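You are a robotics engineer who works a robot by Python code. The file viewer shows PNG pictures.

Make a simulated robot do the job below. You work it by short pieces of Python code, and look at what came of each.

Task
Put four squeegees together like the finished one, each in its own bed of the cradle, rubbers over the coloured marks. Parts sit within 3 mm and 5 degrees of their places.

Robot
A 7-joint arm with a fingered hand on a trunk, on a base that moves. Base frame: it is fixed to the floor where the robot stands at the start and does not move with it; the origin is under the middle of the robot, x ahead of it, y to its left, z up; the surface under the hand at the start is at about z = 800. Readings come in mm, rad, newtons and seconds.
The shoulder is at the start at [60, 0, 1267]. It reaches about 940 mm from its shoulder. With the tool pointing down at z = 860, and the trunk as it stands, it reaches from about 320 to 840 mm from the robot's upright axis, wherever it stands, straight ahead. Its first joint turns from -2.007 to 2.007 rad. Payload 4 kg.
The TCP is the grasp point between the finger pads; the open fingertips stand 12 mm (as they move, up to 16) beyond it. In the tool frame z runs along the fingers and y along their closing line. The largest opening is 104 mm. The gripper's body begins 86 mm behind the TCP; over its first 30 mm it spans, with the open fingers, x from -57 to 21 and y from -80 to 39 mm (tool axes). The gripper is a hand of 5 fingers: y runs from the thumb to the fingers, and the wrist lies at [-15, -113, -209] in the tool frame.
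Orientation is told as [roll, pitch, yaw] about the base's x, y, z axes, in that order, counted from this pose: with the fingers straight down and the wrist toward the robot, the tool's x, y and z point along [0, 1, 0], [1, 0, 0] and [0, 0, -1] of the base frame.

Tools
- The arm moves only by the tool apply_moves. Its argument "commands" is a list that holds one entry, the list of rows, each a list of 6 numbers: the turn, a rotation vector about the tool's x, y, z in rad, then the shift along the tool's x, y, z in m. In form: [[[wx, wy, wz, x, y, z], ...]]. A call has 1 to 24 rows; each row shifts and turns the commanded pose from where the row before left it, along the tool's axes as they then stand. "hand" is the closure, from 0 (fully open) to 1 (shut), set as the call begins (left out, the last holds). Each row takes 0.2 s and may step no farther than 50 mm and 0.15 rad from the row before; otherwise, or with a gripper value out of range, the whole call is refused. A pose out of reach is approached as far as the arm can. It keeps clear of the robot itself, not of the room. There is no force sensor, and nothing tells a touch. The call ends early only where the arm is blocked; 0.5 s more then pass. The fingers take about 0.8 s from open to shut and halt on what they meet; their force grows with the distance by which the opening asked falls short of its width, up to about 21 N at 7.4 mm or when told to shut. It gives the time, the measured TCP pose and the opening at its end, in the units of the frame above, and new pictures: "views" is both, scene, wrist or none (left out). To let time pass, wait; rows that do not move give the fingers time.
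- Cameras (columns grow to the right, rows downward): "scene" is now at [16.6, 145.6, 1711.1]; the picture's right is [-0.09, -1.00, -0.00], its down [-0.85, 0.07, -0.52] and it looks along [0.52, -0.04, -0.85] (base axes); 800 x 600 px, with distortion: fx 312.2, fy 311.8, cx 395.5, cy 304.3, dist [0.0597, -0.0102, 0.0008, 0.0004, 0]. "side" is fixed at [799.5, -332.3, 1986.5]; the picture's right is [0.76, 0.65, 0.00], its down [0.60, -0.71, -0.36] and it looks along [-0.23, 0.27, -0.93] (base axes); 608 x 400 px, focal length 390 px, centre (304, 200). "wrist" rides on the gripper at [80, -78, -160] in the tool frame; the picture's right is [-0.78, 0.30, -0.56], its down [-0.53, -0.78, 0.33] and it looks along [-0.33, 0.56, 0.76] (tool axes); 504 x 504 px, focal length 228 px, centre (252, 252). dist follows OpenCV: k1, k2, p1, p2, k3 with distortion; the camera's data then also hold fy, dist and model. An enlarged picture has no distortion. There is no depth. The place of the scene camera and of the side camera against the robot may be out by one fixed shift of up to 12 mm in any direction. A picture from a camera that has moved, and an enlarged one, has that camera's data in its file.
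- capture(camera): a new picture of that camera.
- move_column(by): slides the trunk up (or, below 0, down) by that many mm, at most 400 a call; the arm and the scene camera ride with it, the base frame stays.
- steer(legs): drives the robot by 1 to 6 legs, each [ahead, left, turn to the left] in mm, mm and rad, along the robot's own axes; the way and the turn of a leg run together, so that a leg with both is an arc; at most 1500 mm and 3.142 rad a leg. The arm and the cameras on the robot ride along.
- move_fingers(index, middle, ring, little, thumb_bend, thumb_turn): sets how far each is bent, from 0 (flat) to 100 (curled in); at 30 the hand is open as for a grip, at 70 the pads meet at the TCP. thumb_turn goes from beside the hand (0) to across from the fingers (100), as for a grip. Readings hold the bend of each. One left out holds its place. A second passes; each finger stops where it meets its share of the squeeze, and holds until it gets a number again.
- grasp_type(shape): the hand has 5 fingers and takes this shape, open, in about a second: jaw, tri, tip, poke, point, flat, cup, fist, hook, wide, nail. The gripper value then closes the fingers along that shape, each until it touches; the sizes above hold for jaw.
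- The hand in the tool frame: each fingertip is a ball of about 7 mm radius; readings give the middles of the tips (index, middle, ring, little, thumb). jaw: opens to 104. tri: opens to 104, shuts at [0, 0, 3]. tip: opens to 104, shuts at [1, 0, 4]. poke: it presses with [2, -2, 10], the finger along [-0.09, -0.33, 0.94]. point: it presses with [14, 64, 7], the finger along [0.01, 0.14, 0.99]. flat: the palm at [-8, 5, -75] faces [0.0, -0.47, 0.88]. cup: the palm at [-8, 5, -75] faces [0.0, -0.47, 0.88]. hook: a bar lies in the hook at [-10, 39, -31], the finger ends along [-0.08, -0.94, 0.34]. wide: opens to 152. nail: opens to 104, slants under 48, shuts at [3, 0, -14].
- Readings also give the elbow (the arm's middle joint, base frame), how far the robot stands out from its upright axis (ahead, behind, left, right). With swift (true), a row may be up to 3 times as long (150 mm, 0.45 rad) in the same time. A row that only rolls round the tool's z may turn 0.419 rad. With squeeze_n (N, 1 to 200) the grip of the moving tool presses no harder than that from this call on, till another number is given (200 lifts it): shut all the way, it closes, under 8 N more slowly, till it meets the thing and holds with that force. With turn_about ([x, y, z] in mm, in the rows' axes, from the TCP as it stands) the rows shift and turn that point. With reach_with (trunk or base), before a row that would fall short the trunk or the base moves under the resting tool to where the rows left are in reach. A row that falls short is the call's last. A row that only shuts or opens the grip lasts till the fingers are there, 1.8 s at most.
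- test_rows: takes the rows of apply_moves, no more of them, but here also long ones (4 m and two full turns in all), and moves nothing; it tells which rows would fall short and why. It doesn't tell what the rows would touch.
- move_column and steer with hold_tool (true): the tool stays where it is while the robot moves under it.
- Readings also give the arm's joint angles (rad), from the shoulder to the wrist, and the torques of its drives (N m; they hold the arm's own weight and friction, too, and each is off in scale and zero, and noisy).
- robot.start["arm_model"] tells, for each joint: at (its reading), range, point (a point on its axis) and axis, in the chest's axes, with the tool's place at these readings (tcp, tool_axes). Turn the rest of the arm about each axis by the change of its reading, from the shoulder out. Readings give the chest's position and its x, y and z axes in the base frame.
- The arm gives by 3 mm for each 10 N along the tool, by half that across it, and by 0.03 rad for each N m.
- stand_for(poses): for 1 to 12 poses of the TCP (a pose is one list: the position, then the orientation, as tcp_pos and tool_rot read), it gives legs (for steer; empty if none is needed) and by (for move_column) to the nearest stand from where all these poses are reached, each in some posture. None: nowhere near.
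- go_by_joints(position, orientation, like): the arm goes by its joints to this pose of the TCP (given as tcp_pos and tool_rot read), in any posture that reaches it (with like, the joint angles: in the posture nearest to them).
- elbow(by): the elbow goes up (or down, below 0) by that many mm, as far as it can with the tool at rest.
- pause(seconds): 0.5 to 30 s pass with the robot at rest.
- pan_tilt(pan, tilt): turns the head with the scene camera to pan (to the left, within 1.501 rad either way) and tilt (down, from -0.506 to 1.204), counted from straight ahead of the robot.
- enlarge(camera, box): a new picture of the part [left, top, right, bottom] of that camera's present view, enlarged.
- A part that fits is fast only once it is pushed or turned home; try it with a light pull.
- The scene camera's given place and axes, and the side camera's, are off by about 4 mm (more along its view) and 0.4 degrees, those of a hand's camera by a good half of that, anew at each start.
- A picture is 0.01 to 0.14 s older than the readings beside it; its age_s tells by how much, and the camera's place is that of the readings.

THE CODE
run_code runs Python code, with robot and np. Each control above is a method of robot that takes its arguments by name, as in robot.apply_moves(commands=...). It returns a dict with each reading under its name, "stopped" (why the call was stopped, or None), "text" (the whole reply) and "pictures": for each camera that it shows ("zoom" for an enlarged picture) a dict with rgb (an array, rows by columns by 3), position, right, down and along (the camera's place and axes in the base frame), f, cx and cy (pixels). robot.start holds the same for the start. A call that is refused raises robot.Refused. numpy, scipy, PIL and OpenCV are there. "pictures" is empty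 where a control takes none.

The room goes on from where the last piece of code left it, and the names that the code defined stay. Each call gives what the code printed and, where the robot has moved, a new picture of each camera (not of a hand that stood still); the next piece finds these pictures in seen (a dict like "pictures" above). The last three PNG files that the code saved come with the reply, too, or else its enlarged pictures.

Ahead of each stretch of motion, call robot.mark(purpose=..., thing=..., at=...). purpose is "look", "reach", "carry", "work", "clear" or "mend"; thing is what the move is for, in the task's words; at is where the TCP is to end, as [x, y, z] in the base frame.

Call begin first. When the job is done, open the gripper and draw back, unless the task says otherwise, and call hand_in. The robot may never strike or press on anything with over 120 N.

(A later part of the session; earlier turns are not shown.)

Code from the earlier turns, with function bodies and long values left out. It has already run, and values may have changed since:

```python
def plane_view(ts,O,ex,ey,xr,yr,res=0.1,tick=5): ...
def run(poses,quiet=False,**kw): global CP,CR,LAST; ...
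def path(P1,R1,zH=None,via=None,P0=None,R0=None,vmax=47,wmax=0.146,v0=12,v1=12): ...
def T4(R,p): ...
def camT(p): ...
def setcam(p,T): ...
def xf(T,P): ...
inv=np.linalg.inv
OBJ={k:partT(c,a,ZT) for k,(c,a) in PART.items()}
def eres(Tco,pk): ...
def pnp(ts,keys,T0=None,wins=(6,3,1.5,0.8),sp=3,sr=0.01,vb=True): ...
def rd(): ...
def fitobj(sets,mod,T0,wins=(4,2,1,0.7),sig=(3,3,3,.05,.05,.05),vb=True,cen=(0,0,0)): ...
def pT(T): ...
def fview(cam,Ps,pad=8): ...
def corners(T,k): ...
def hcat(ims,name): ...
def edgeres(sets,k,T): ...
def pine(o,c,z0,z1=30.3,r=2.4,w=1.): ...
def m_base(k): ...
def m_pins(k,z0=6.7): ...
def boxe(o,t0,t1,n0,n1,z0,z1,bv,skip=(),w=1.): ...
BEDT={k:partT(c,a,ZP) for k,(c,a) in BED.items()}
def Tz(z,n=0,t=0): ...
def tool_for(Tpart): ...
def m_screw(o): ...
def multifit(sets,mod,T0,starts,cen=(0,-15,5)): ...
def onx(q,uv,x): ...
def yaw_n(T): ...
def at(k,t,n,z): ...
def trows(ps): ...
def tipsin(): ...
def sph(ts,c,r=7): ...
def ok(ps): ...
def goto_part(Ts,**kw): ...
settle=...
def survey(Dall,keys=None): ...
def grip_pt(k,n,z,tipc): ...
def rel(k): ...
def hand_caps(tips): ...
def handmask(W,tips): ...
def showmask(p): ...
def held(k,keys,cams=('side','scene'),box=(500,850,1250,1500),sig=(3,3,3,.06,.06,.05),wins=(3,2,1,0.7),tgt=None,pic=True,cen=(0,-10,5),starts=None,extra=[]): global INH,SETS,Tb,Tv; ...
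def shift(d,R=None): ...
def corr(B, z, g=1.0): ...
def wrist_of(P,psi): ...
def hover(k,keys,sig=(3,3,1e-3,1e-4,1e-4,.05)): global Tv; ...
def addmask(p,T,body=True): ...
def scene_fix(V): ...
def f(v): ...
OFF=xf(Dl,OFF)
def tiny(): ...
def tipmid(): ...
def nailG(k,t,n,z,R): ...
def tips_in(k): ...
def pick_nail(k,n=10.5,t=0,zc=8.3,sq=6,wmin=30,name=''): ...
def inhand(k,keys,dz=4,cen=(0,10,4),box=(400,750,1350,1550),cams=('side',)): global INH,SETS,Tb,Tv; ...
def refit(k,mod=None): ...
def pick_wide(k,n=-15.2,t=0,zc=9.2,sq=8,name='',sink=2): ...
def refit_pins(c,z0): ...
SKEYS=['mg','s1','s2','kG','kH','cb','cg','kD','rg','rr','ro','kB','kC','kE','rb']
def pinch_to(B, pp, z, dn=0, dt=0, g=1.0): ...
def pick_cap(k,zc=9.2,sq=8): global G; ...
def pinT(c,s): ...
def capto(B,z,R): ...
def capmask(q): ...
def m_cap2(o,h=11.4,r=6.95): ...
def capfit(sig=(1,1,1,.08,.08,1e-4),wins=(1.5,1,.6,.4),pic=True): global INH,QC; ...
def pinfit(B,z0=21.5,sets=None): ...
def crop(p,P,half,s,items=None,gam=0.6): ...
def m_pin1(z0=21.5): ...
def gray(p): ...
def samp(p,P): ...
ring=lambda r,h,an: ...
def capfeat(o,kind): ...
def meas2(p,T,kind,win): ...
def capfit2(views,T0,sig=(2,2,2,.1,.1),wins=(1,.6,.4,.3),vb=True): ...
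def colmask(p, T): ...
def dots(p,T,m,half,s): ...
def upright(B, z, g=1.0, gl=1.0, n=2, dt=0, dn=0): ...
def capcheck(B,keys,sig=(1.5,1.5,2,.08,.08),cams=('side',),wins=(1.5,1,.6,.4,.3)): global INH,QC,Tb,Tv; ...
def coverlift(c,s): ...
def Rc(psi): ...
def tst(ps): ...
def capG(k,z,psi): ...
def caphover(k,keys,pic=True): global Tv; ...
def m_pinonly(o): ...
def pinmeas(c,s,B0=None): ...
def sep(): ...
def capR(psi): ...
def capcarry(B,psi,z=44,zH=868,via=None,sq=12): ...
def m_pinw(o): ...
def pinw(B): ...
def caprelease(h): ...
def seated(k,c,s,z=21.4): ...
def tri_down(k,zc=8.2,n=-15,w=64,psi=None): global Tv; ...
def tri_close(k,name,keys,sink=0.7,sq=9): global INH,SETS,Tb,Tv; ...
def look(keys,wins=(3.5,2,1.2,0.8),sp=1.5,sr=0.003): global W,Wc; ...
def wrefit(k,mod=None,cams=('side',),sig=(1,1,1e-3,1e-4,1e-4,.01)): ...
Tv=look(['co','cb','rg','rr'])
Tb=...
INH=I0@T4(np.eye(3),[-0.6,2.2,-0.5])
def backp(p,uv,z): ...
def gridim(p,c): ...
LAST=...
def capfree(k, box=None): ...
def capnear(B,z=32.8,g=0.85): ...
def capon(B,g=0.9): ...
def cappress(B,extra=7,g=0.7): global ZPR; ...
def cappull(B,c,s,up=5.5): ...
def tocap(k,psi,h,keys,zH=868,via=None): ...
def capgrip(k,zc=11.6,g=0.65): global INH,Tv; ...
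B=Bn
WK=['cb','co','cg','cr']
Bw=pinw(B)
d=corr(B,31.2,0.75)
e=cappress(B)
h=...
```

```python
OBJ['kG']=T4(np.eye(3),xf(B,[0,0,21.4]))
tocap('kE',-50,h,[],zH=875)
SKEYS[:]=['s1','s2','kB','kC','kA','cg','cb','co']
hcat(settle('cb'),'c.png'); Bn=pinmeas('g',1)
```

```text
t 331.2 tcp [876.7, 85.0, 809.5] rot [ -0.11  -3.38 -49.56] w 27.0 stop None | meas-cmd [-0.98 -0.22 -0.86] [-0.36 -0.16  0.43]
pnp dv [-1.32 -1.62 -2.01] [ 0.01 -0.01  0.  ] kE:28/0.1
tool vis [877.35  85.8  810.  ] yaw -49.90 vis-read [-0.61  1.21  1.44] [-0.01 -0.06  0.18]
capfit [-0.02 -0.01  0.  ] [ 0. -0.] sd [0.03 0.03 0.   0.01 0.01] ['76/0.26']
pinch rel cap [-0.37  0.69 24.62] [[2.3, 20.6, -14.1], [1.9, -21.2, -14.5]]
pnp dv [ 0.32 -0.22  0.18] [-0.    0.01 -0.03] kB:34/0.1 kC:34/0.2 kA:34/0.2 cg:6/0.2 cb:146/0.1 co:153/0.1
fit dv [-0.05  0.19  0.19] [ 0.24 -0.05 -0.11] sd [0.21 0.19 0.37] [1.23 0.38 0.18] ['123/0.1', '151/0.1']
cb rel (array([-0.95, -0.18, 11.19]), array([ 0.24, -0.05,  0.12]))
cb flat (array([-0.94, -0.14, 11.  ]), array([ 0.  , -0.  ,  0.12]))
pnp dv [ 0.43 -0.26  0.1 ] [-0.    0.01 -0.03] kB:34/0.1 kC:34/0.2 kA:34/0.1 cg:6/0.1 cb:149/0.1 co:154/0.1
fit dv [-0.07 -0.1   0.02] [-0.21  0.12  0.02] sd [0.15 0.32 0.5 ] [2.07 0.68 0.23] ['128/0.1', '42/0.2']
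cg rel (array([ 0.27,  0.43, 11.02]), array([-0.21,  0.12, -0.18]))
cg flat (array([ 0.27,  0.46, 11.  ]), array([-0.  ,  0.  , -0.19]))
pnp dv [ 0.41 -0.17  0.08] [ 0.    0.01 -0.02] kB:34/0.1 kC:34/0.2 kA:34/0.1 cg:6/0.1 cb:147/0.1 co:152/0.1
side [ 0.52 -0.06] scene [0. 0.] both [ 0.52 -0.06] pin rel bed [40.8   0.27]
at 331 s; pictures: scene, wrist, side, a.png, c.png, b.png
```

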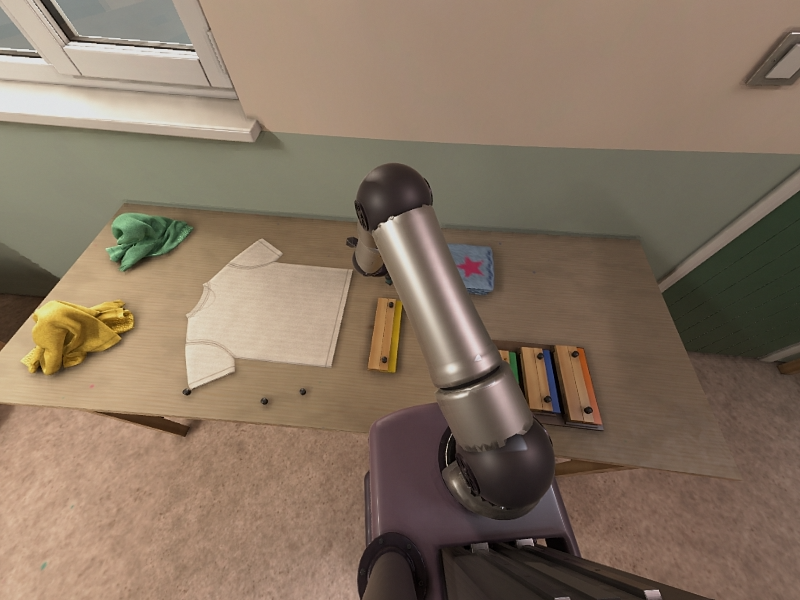

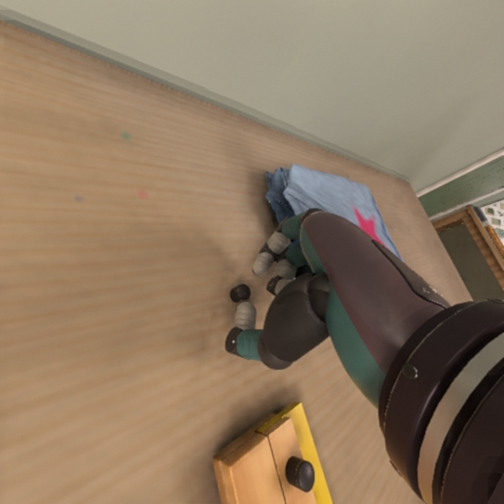

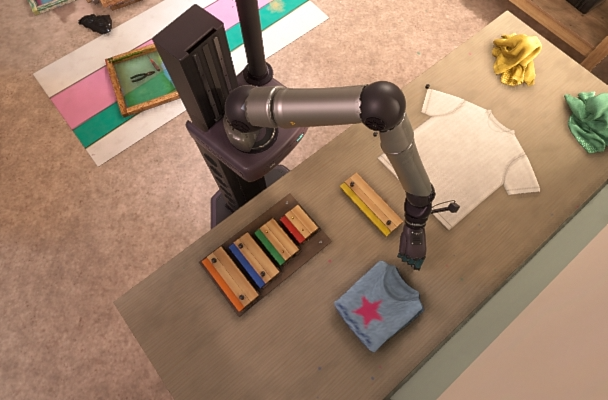

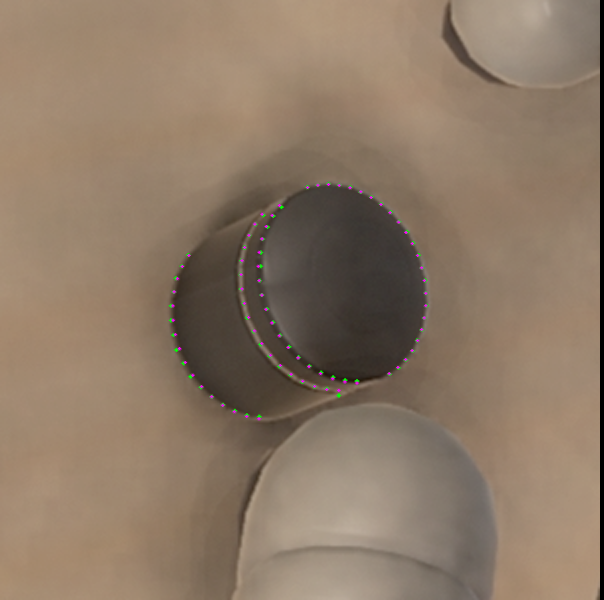

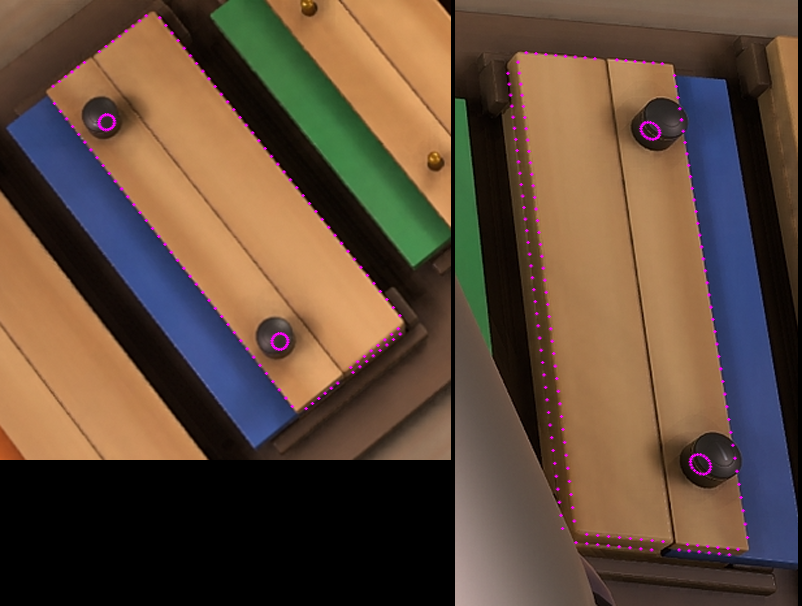

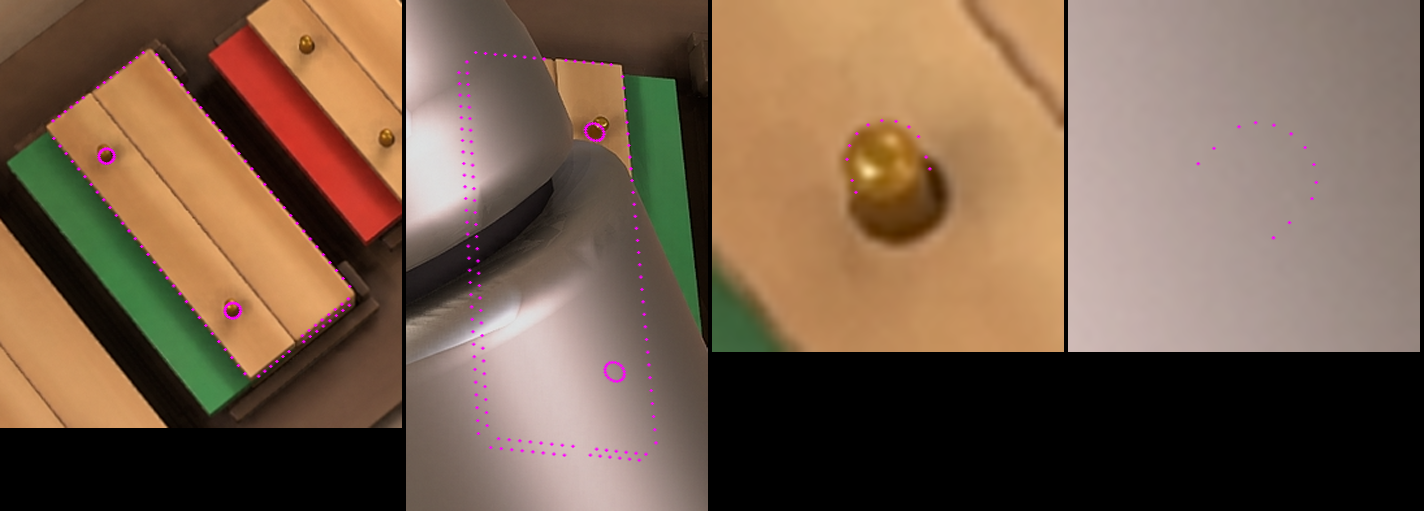

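```python
capgrip('kE')
def gripok():
    t=np.array(LAST['fingertips'])[[0,4]]+OFF-INH[:3,3]; m=t.mean(0); return abs(m[0])<3 and 9<-m[2]<13.3 and 19<sep()<28 and np.degrees(np.linalg.norm(INH[:2,2]))<10
if gripok():
    B=Bn; capcarry(B,-125,z=45,zH=872)
    WK=['cb','co','cg','cr']; e=capcheck(B,WK); Bw=pinw(B)
```

```text
t 333.8 tcp [877.2, 84.7, 798.4] rot [  0.    -3.38 -49.56] w 8.3 stop None | meas-cmd [-0.39 -0.66  1.42] [ 0.06 -0.05  0.34]
score [32, 13, 31, 31, 27, 32] in tool [ 3.6 -1.6 -1.9] [ 0.6 -1.7] tips rel cap (tool axes) [[0.3, 12.1, -11.8], [-1.5, -10.9, -13.2]]
sep 23.23962133942806
t 338.1 tcp [491.1, -148.4, 849.7] rot [  -0.86   -1.49 -125.02] w 7.0 stop None | meas-cmd [-0.36 -0.23 -1.08] [ 0.31  0.15 -0.05]
pnp dv [ 0.72 -0.36  0.08] [-0.12 -0.09  0.02] cb:127/0.1 co:159/0.1 cg:107/0.2 cr:92/0.2
tool vis [ 491.79 -147.01  849.73] yaw -125.22 vis-read [-0.94  3.25  0.23] [-0.03 -0.11  0.14]
wrist only [-0.9  -0.6  42.85] [ 1.2 -1.7]
capfit [0.   0.01 0.01] [0.02 0.11] sd [0.04 0.16 0.22 0.34 0.57] ['46/0.16', '23/0.13']
cap rel pin [-0.91 -0.62 42.86] lean t,n [ 1.2 -1.6] in tool [ 4.6 -1.5 -0.8] [ 2.6 -0.5] tips [[4.6, 10.1, -13.3], [2.0, -13.0, -15.7]]
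fit dv [-0.06  0.18  0.  ] [-0. -0.  0.] sd [1.13 0.48 0.  ] [0.01 0.01 0.01] ['4/0.0']
wrist pin [-0.06  0.18]
at 338 s; pictures: scene, wrist, side, a.png, b.png
```

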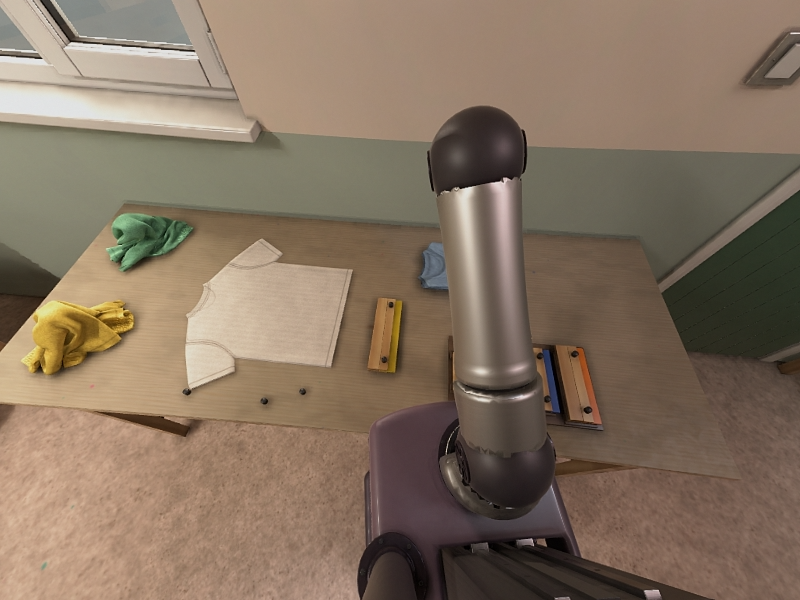

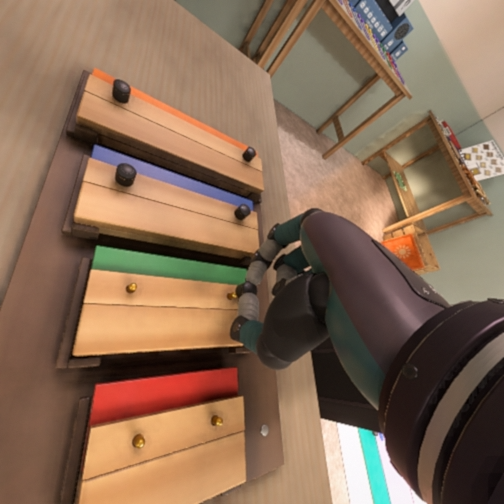

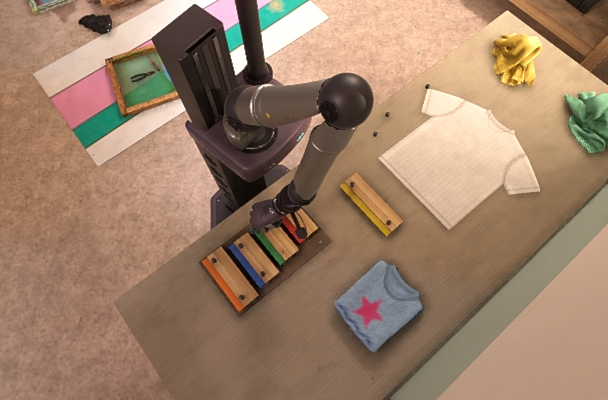

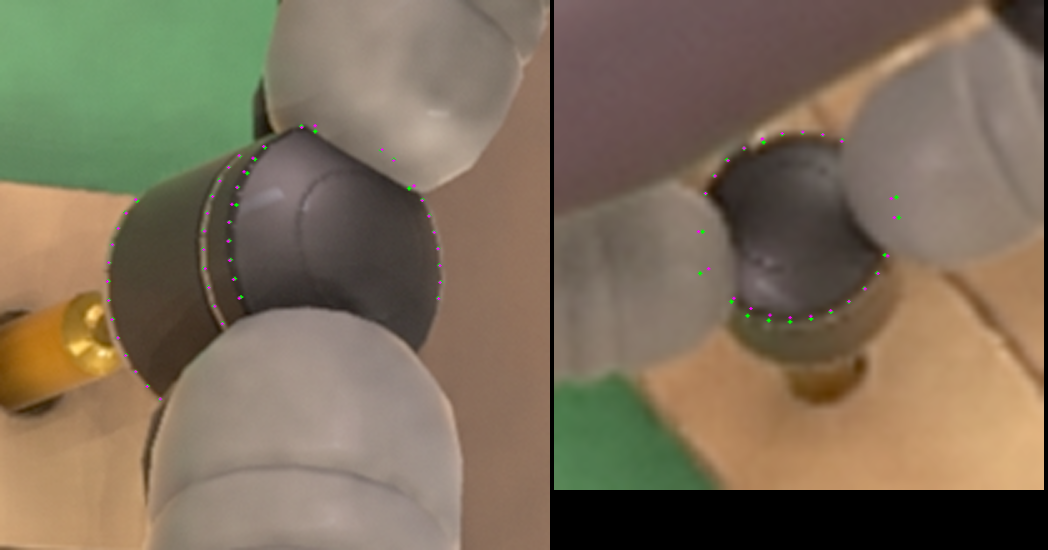

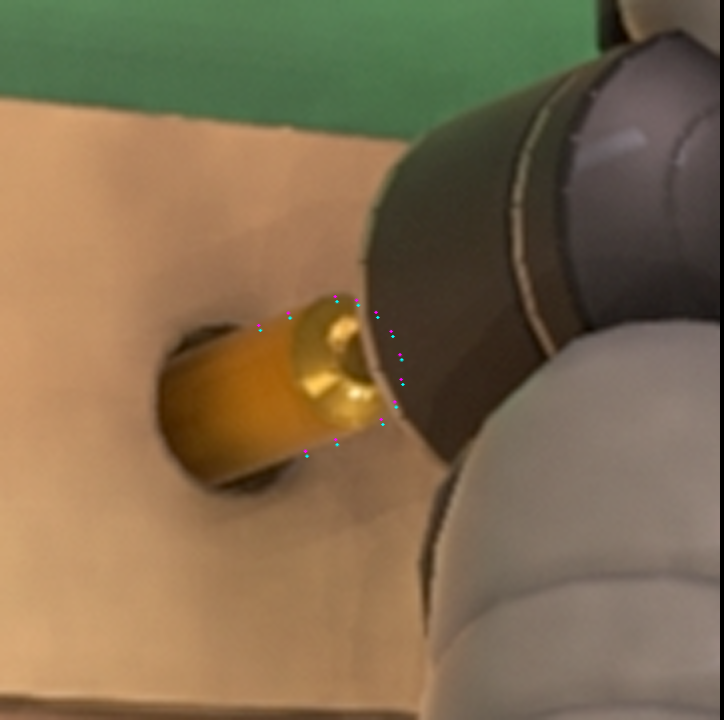

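```python
B[:3,3]=0.3*B[:3,3]+0.7*Bw[:3,3]
def capnear(B,z=33,g=0.7,gl=None):
    if gl is None: gl=1. if np.degrees(np.linalg.norm(Tb[:2,2]))>2.5 else 0.
    ps=upright(B,z,g=g,gl=gl,n=3); h=(inv(B)@Tb)[2,3]-z; P1=ps[-1][0]
    run([(ps[1][0]+[0,0,h*.2],ps[1][1]),(P1+[0,0,h*.15],ps[2][1]),ps[2]]); return capcheck(B,WK)
def capinsert(B):
    e=capnear(B)
    if np.linalg.norm(e[:2,3])>1.1 and e[2,3]>30.6:
        run([shift(corr(B,min(e[2,3],31.6),0.75))]); e=capcheck(B,WK)
    if np.linalg.norm(e[:2,3])<=1.1: e=capon(B,0.65)
    return e
e=capinsert(B)
```

```text
t 339.1 tcp [491.2, -149.9, 841.6] rot [  -0.92   -1.49 -124.9 ] w 7.0 stop None | meas-cmd [ 0.1  -2.49  1.73] [0.03 0.07 0.31]
pnp dv [ 0.35 -0.42 -0.5 ] [-0.11 -0.1  -0.14] cb:122/0.1 co:160/0.1 cg:98/0.1 cr:85/0.2
tool vis [ 491.35 -148.08  841.12] yaw -125.18 vis-read [-0.33  3.27  0.5 ] [ 0.06 -0.08  0.26]
wrist only [-1.47  0.6  34.32] [ 1.1 -1.9]
capfit [ 0.   -0.14 -0.17] [0.12 0.21] sd [0.04 0.16 0.22 0.43 0.59] ['42/0.13', '23/0.15']
cap rel pin [-1.35  0.63 34.14] lean t,n [ 1.1 -1.6] in tool [ 5.4 -1.6 -0.7] [ 2.6 -0.5] tips [[4.6, 10.1, -13.3], [4.3, -13.8, -14.7]]
t 339.8 tcp [490.2, -149.5, 838.1] rot [  -0.92   -1.49 -124.9 ] w 7.0 stop None | meas-cmd [-0.24 -2.06 -0.48] [ 0.04 -0.01  0.27]
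pnp dv [-0.3  -0.66 -0.29] [-0.22 -0.05 -0.03] cb:121/0.1 co:159/0.1 cg:96/0.1 cr:84/0.2
tool vis [ 490.44 -147.48  837.93] yaw -125.19 vis-read [0.   3.23 0.03] [ 0.08 -0.08  0.1 ]
wrist only [-0.44  0.14 31.13] [ 1.1 -1.8]
capfit [ 0.   -0.08 -0.1 ] [0.07 0.14] sd [0.04 0.17 0.23 0.44 0.59] ['41/0.10', '23/0.13']
cap rel pin [-0.38  0.16 31.03] lean t,n [ 1.1 -1.6] in tool [ 5.4 -1.6 -0.8] [ 2.5 -0.5] tips [[4.6, 10.1, -13.3], [4.3, -13.8, -14.7]]
t 340.6 tcp [489.2, -149.2, 834.5] rot [  -0.92   -1.49 -124.9 ] w 7.0 stop None | meas-cmd [-1.02 -1.87  1.6 ] [0.07 0.07 0.28]
pnp dv [ 0.79 -0.72 -0.29] [-0.04 -0.14 -0.08] cb:123/0.1 co:160/0.1 cg:95/0.1 cr:81/0.2
tool vis [ 490.21 -147.8   834.31] yaw -125.16 vis-read [-0.69  2.76  0.66] [-0.03 -0.11  0.27]
wrist only [-0.14  0.49 27.41] [ 0.6 -1.5]
capfit [ 0.01 -0.12 -0.15] [0.15 0.29] sd [0.04 0.17 0.23 0.48 0.69] ['42/0.13', '21/0.25']
cap rel pin [-0.03  0.5  27.26] lean t,n [ 0.6 -1.2] in tool [ 5.2 -1.6 -0.7] [ 2.  -0.7] tips [[4.6, 10.1, -13.3], [4.3, -13.8, -14.7]]
at 341 s; pictures: scene, wrist, side, a.png
```

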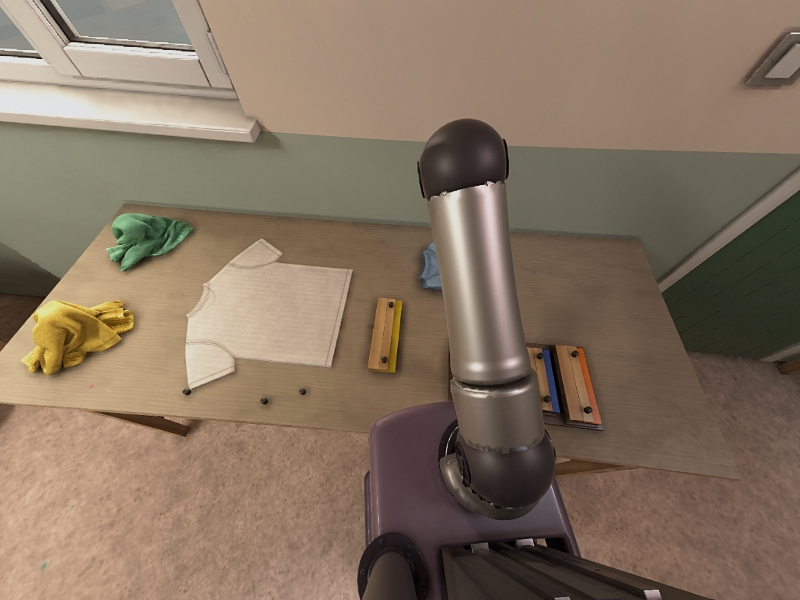

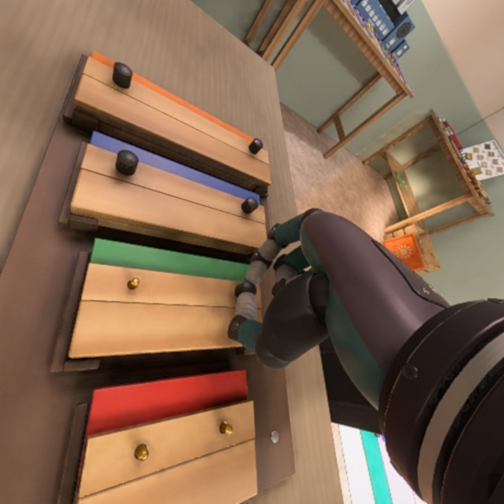

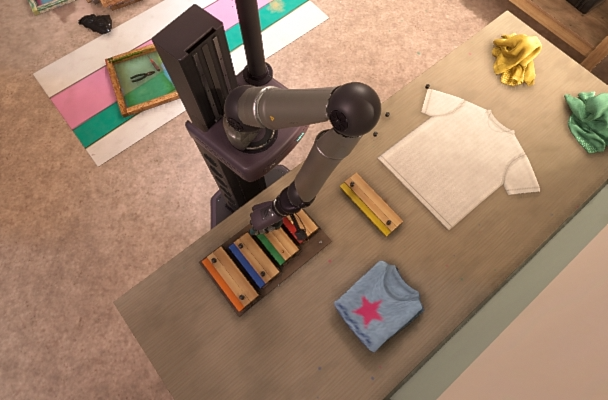

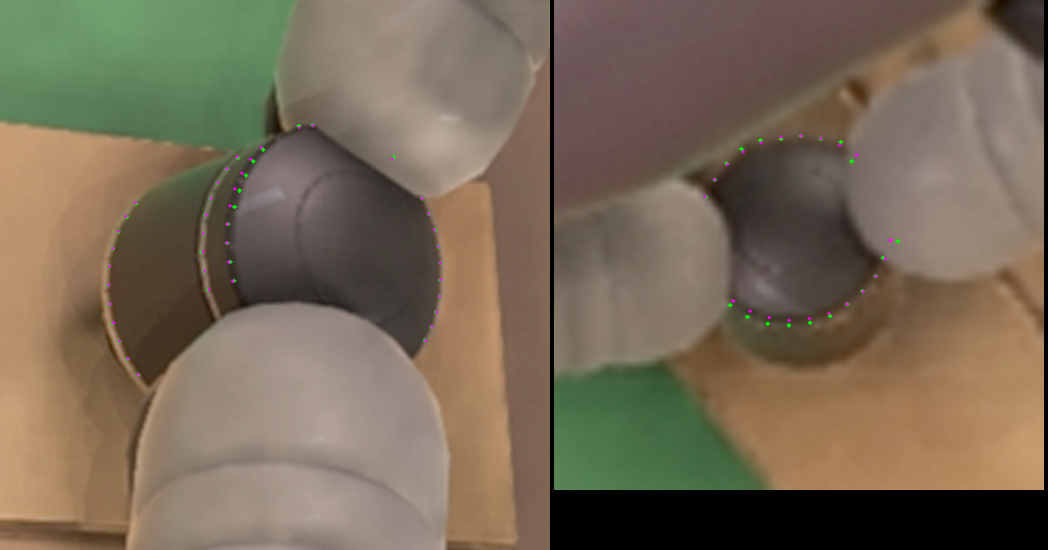

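```python
d=corr(B,21.4,0.6); run([shift(d*.55),shift(d)],quiet=True); Tb[:3,3]+=d; Tv[:3,3]+=d
z0=Tv[2,3]; r=run([shift([0,0,-2.5]),shift([0,0,-5]),shift([0,0,-7.5])],hand=1,squeeze_n=200)
e=capcheck(B,WK,sig=(1,1,3,.05,.05),wins=(2.5,1.5,1,.6,.4,.3)); ZPR=7.5-(z0-Tv[2,3]); print('arm gave',ZPR)
if e[2,3]<22: h=cappull(B,'g',1,up=5.5)
```

```text
t 342.3 tcp [489.4, -149.0, 824.3] rot [  -0.52   -1.83 -125.02] w 9.0 stop None | meas-cmd [-0.84 -1.5   3.35] [-0.46 -0.13  0.16]
pnp dv [ 0.45 -0.4  -0.57] [-0.25 -0.03 -0.08] cb:120/0.1 co:158/0.1 cg:85/0.2 cr:80/0.4
tool vis [ 489.98 -147.04  826.27] yaw -125.33 vis-read [-0.48  3.82  0.6 ] [ 0.13 -0.05  0.11]
wrist only [-0.11  0.45 22.05] [ 0.4 -1.6]
capfit [ 0.   -0.04 -0.05] [0.09 0.27] sd [0.05 0.17 0.24 0.45 0.82] ['46/0.17', '21/0.42']
cap rel pin [-0.07  0.43 22.  ] lean t,n [ 0.3 -1.3] in tool [ 5.8 -1.1 -3.4] [ 1.5 -0.6] tips [[4.3, 9.4, -14.3], [4.5, -13.3, -16.0]]
arm gave 5.3235690802347335
t 343.2 tcp [488.1, -148.7, 830.0] rot [  -0.86   -1.43 -125.02] w 6.9 stop None | meas-cmd [-1.88 -1.66 -7.1 ] [0.35 0.03 0.3 ]
[1.86, -9.16, -2.06, 3.41, 0.04, -1.11, 0.0]
pnp dv [ 1.01 -0.67  0.16] [-0.15 -0.02  0.04] cb:123/0.1 co:162/0.1 cr:82/0.3
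tool vis [ 489.95 -147.28  831.36] yaw -125.17 vis-read [-1.38  3.14  0.54] [-0.02 -0.06  0.08]
wrist only [ 0.2   0.11 25.11] [ 0.9 -0.7]
cap rel pin [ 0.2   0.11 25.11] lean t,n [ 0.9 -0.7] in tool [ 5.3 -1.5 -1.5] [ 2.  -1.2] tips [[3.2, 10.2, -12.9], [2.8, -13.5, -14.7]]
cap rose 3.7; cover rose (score, mm) [(43, 3.5), (43, 3.5)]
at 343 s; pictures: scene, wrist, side, a.png, b.png
```

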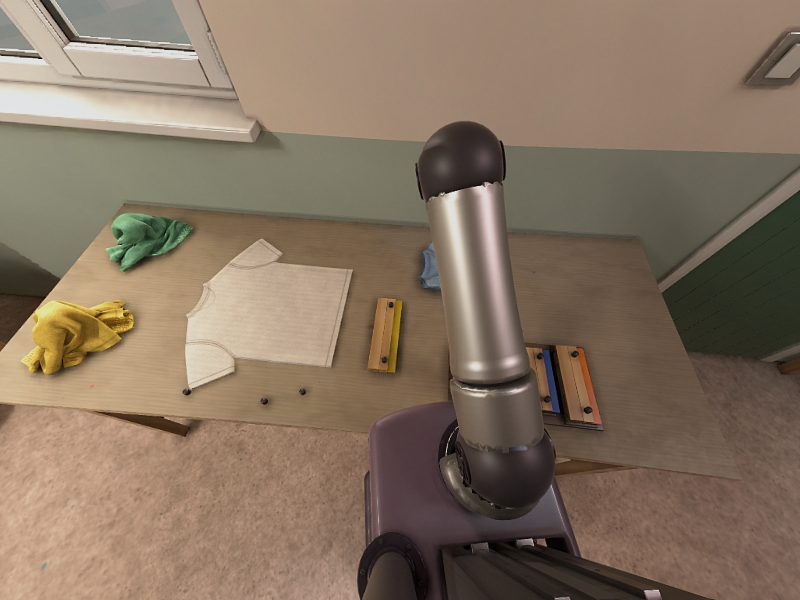

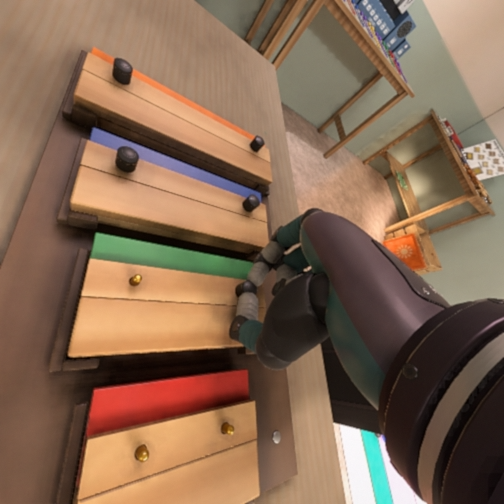

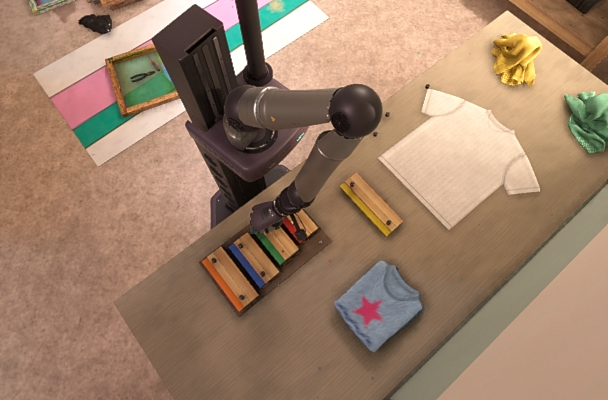

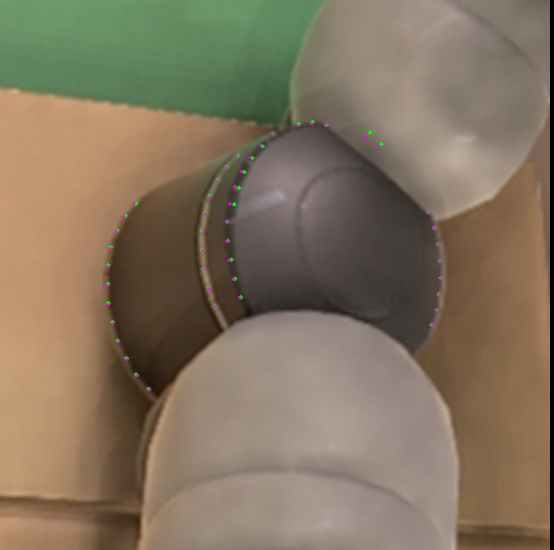

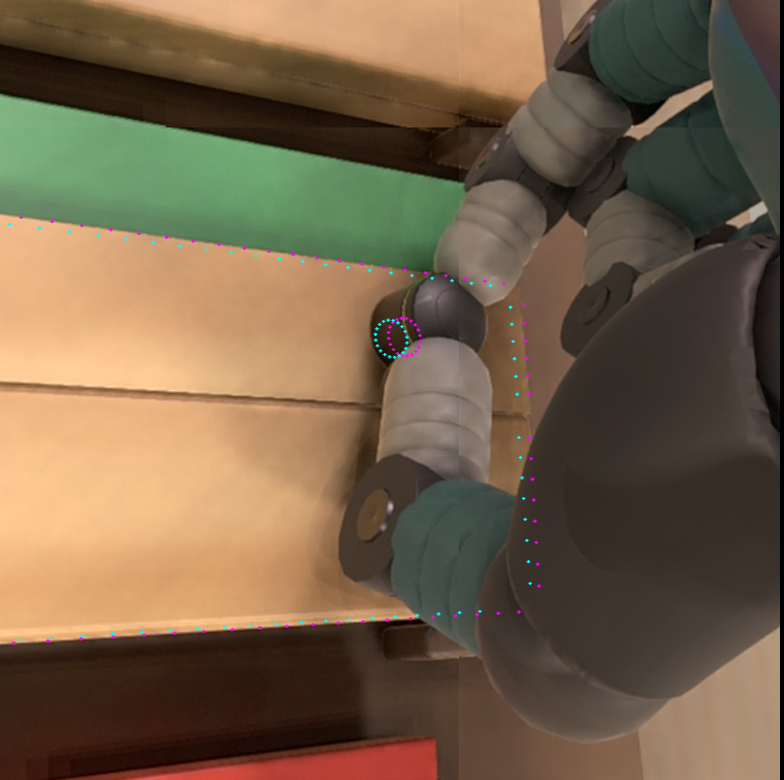

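```python
for k_ in ('kC','kB','kA'):
    for psi in (-100,-60,-20,20):
        print(k_,psi,tst(path(capG(k_,12,psi),Rc(psi),zH=875,via=(610,(OBJ[k_][1,3]-150)/2)))[:90])
c=OBJ['kA'][:3,3]; Vc=scene_fix(fview('scene',[c+[dx,dy,0] for dx in (-70,70) for dy in (-70,70)])); Vs=fview('side',[c+[dx,dy,0] for dx in (-70,70) for dy in (-70,70)])
hcat([plane_view(V,c,[1,0,0],[0,1,0],(-70,70),(-70,70),res=0.2,tick=10) for V in (Vc,Vs)],'a.png')
```

```text
kC -100 every row is in reach
kC -60 every row is in reach
kC -20 every row is in reach
kC 20 every row is in reach
kB -100 every row is in reach
kB -60 every row is in reach
kB -20 every row is in reach
kB 20 every row is in reach
kA -100 would fall short: row 17, 18, 19, 20 (row 17: joint 5, 6 at its end (1 is at the shoulder)
kA -60 would fall short: row 18, 19, 20 (row 18: joint 4 at its end (1 is at the shoulder); short
kA -20 every row is in reach
kA 20 every row is in reach
pnp dv [ 0.15 -0.31  0.13] [ 0.1  -0.06 -0.29] kB:34/0.2 kC:34/1.0 kA:33/1.8 cb:62/0.3 co:140/0.1
at 343 s; pictures: scene, wrist, side, a.png
```

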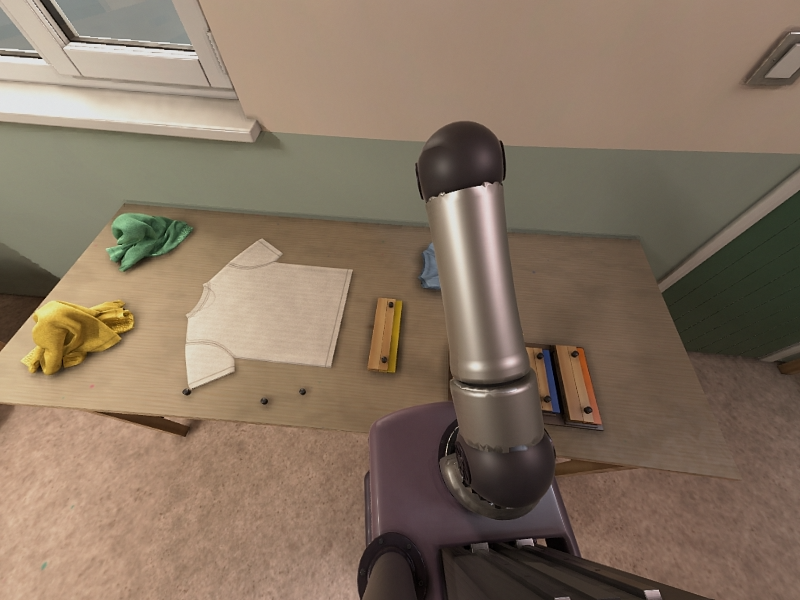

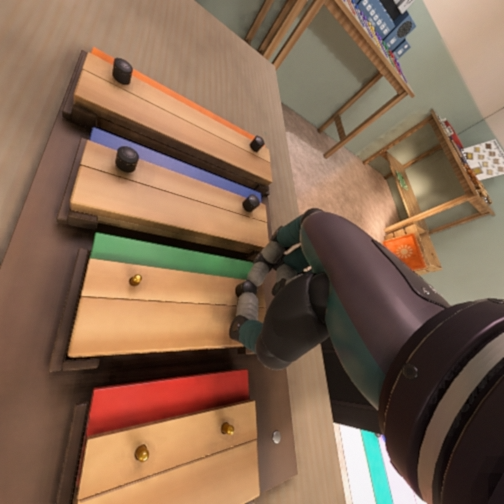

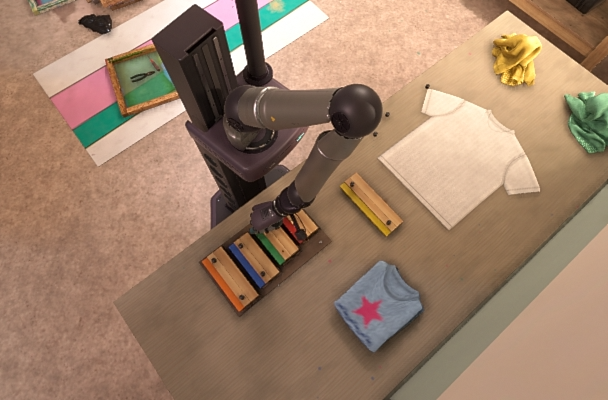

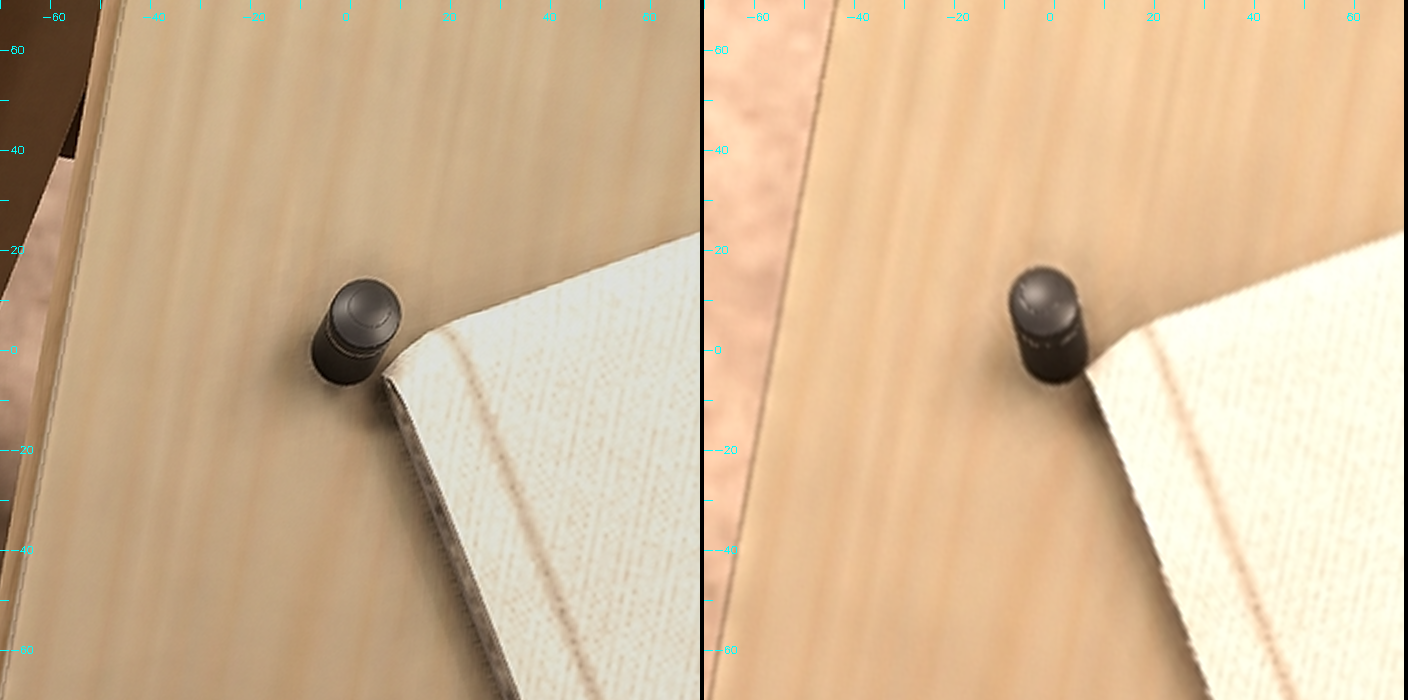

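```python
OBJ['kE']=T4(np.eye(3),xf(B,[0,0,21.4]))
tocap('kC',-90,h,['kB','ry'],zH=875,via=(560,100))
SKEYS[:]=['s1','s2','cr','cb','co']
Bn=pinmeas('g',-1)
```

```text
t 349.0 tcp [532.2, 359.2, 808.5] rot [  0.17  -3.5  -89.84] w 26.1 stop None | meas-cmd [-3.7  -0.01 -1.86] [-0.49 -0.17  0.17]
pnp dv [-2.17 -2.72 -2.13] [-0.27  0.01  0.02] kC:33/0.5 kB:33/0.2 ry:76/0.1
tool vis [534.32 360.29 808.28] yaw -90.24 vis-read [1.1  2.46 1.09] [0.11 0.02 0.01]
capfit [-0.14  0.04  0.  ] [0. 0.] sd [0.02 0.02 0.   0.01 0.01] ['76/0.22']
pinch rel cap [-1.48  1.11 22.92] [[2.0, 20.7, -13.1], [1.2, -20.8, -14.0]]
pnp dv [-3.84  9.23  5.67] [ 0.39  0.28 -0.83] s1:24/0.2 cr:53/0.3 cb:134/0.1 co:124/0.2
fit dv [-0.73 -0.06  1.29] [ 0.51 -0.63  0.14] sd [0.2  0.22 0.43] [1.45 0.5  0.22] ['120/0.2', '140/0.2']
cg rel (array([-0.45,  0.4 , 12.29]), array([ 0.51, -0.63, -0.05]))
cg flat (array([-0.91,  0.63, 11.  ]), array([-0.  ,  0.  ,  0.15]))
pnp dv [-3.94  8.97  5.79] [ 0.38  0.28 -0.83] s1:24/0.1 cr:53/0.3 cb:134/0.1 co:122/0.2
side [0.15 0.33] scene [ 0.21 -0.37] both [ 0.34 -0.29] pin rel bed [-40.58   0.23]
at 349 s; pictures: scene, wrist, side, a.png, b.png
```

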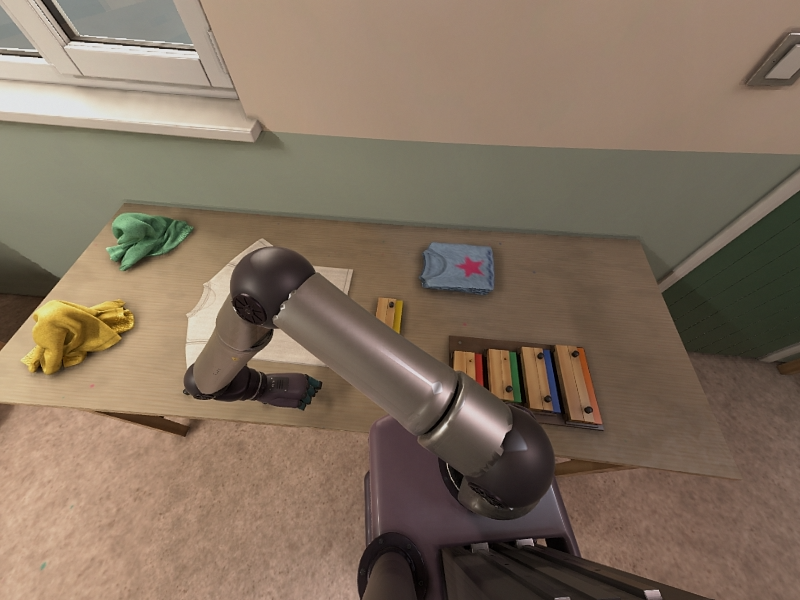

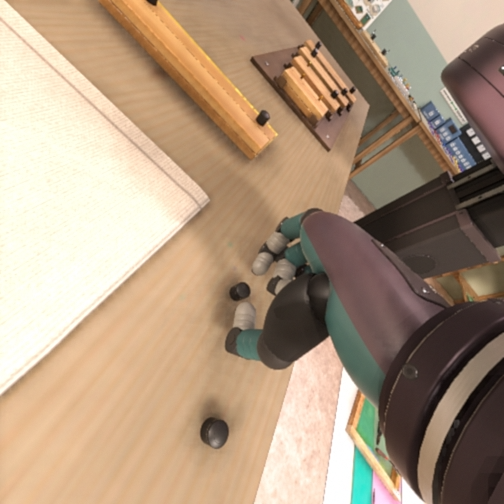

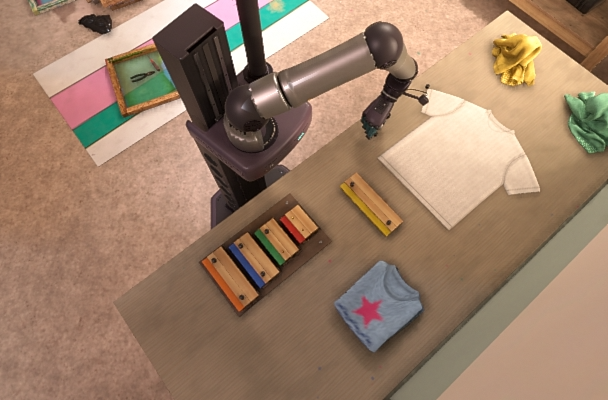

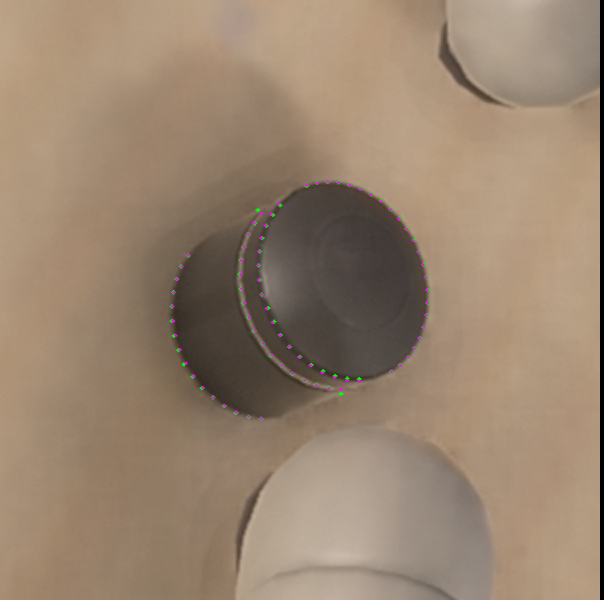

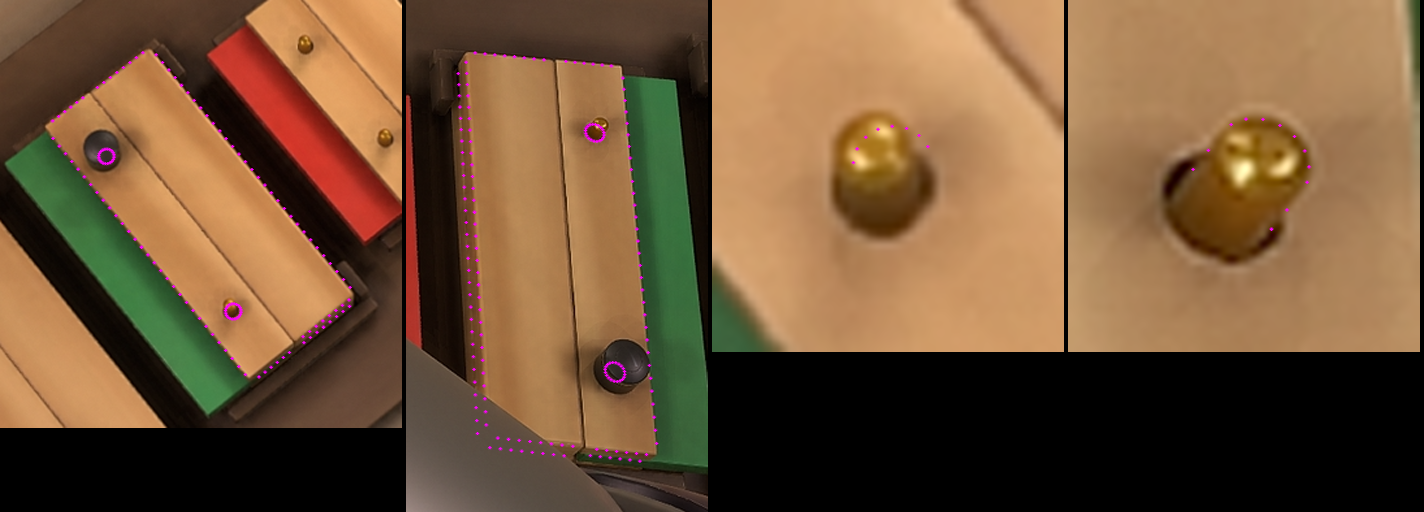

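```python
def scene_fix(V):
    ex=fview('scene',[OBJ[k][:3,3] for k in SKEYS],pad=10); ex=[addmask(p,rd()) for p in ex]
    T=camT(pnp(ex,SKEYS,wins=(2.5,1.5,1),sp=0.5,sr=0.0006)[0]); return [setcam(p,T) for p in V]
Vs=fview('side',[OBJ[k_][:3,3] for k_ in ('s1','s2','co')]+list(corners(OBJ['co'],'co')))
_=pnp(Vs,['s1','s2','co','cb','cr'],wins=(2,1,.7),sp=3,sr=1e-5)
OBJ['cg']=BEDT['g']@T4(np.eye(3),[0.27,0.46,11]); Bn=pinmeas('g',-1)
```

```text
pnp dv [ 0.01  0.07 -0.  ] [-0. -0.  0.] s1:24/0.2 s2:24/0.3 co:138/0.1 cb:124/0.0 cr:118/0.2
pnp dv [ 0.55 -0.03  0.06] [ 0.    0.01 -0.01] s1:24/0.3 cr:49/0.1 cb:156/0.1 co:145/0.1
fit dv [0.02 0.13 0.14] [ 0.36 -0.1  -0.28] sd [0.16 0.2  0.37] [1.42 0.4  0.2 ] ['118/0.1', '137/0.1']
cg rel (array([ 0.29,  0.59, 11.14]), array([ 0.36, -0.1 , -0.28]))
cg flat (array([ 0.28,  0.58, 11.  ]), array([ 0.  , -0.  , -0.25]))
pnp dv [ 0.55 -0.03  0.07] [ 0.    0.01 -0.01] s1:24/0.3 cr:49/0.1 cb:159/0.1 co:146/0.1
side [ 0.49 -0.09] scene [ 0.37 -0.28] both [ 0.5  -0.36] pin rel bed [-39.22   0.39]
at 349 s; pictures: b.png
```

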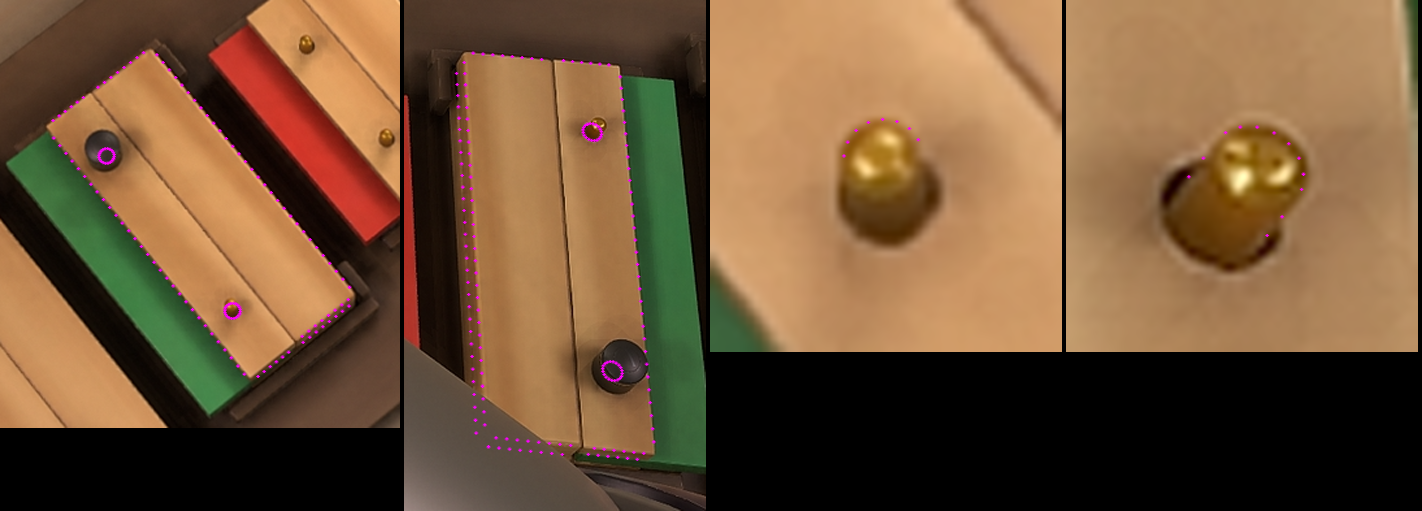

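```python
capgrip('kC',zc=11.3)
if gripok():
    B=Bn; capcarry(B,-110,z=46,zH=875,via=(575,100))
    WK=['cb','co','cg','cr','s1']; e=capcheck(B,WK); Bw=pinw(B)
```

```text
t 352.0 tcp [532.8, 357.3, 796.2] rot [  0.17  -3.38 -89.95] w 7.7 stop None | meas-cmd [-2.48 -2.27 -0.46] [-0.05 -0.    0.28]
score [18, 6, 36, 20, 36, 36] in tool [ 5.8 -1.7 -3.7] [-1.5 -2.9] tips rel cap (tool axes) [[-2.0, 12.5, -9.2], [-2.5, -11.1, -10.9]]
sep 23.625833318636612
t 356.4 tcp [573.2, -165.3, 848.9] rot [   1.43   -2.69 -109.55] w 6.2 stop None | meas-cmd [ 5.07 -2.12 -0.92] [ 0.26 -0.02  0.52]
pnp dv [-0.66 -1.07  0.1 ] [-0.19 -0.03 -0.06] cb:65/0.2 co:95/0.1 cg:75/0.1 cr:105/0.3 s1:24/0.3
tool vis [ 572.76 -164.21  849.25] yaw -109.76 vis-read [-0.69  2.48 -0.37] [ 0.08 -0.03  0.14]
wrist only [-5.19 -0.23 45.24] [-3.  -0.2]
capfit [-0.15 -0.21 -0.39] [0.31 0.18] sd [0.09 0.11 0.21 0.75 0.57] ['48/0.26', '18/0.20']
cap rel pin [-4.97 -0.09 44.86] lean t,n [-3.1  0.1] in tool [ 6.  -2.  -3.2] [-4.5 -2.2] tips [[3.3, 9.7, -13.5], [2.6, -13.1, -15.2]]
fit dv [0. 0. 0.] [0. 0. 0.] sd [1.2 1.2 0. ] [0.01 0.01 0.01] []
wrist pin [0. 0.]
at 356 s; pictures: scene, wrist, side, a.png, b.png
```

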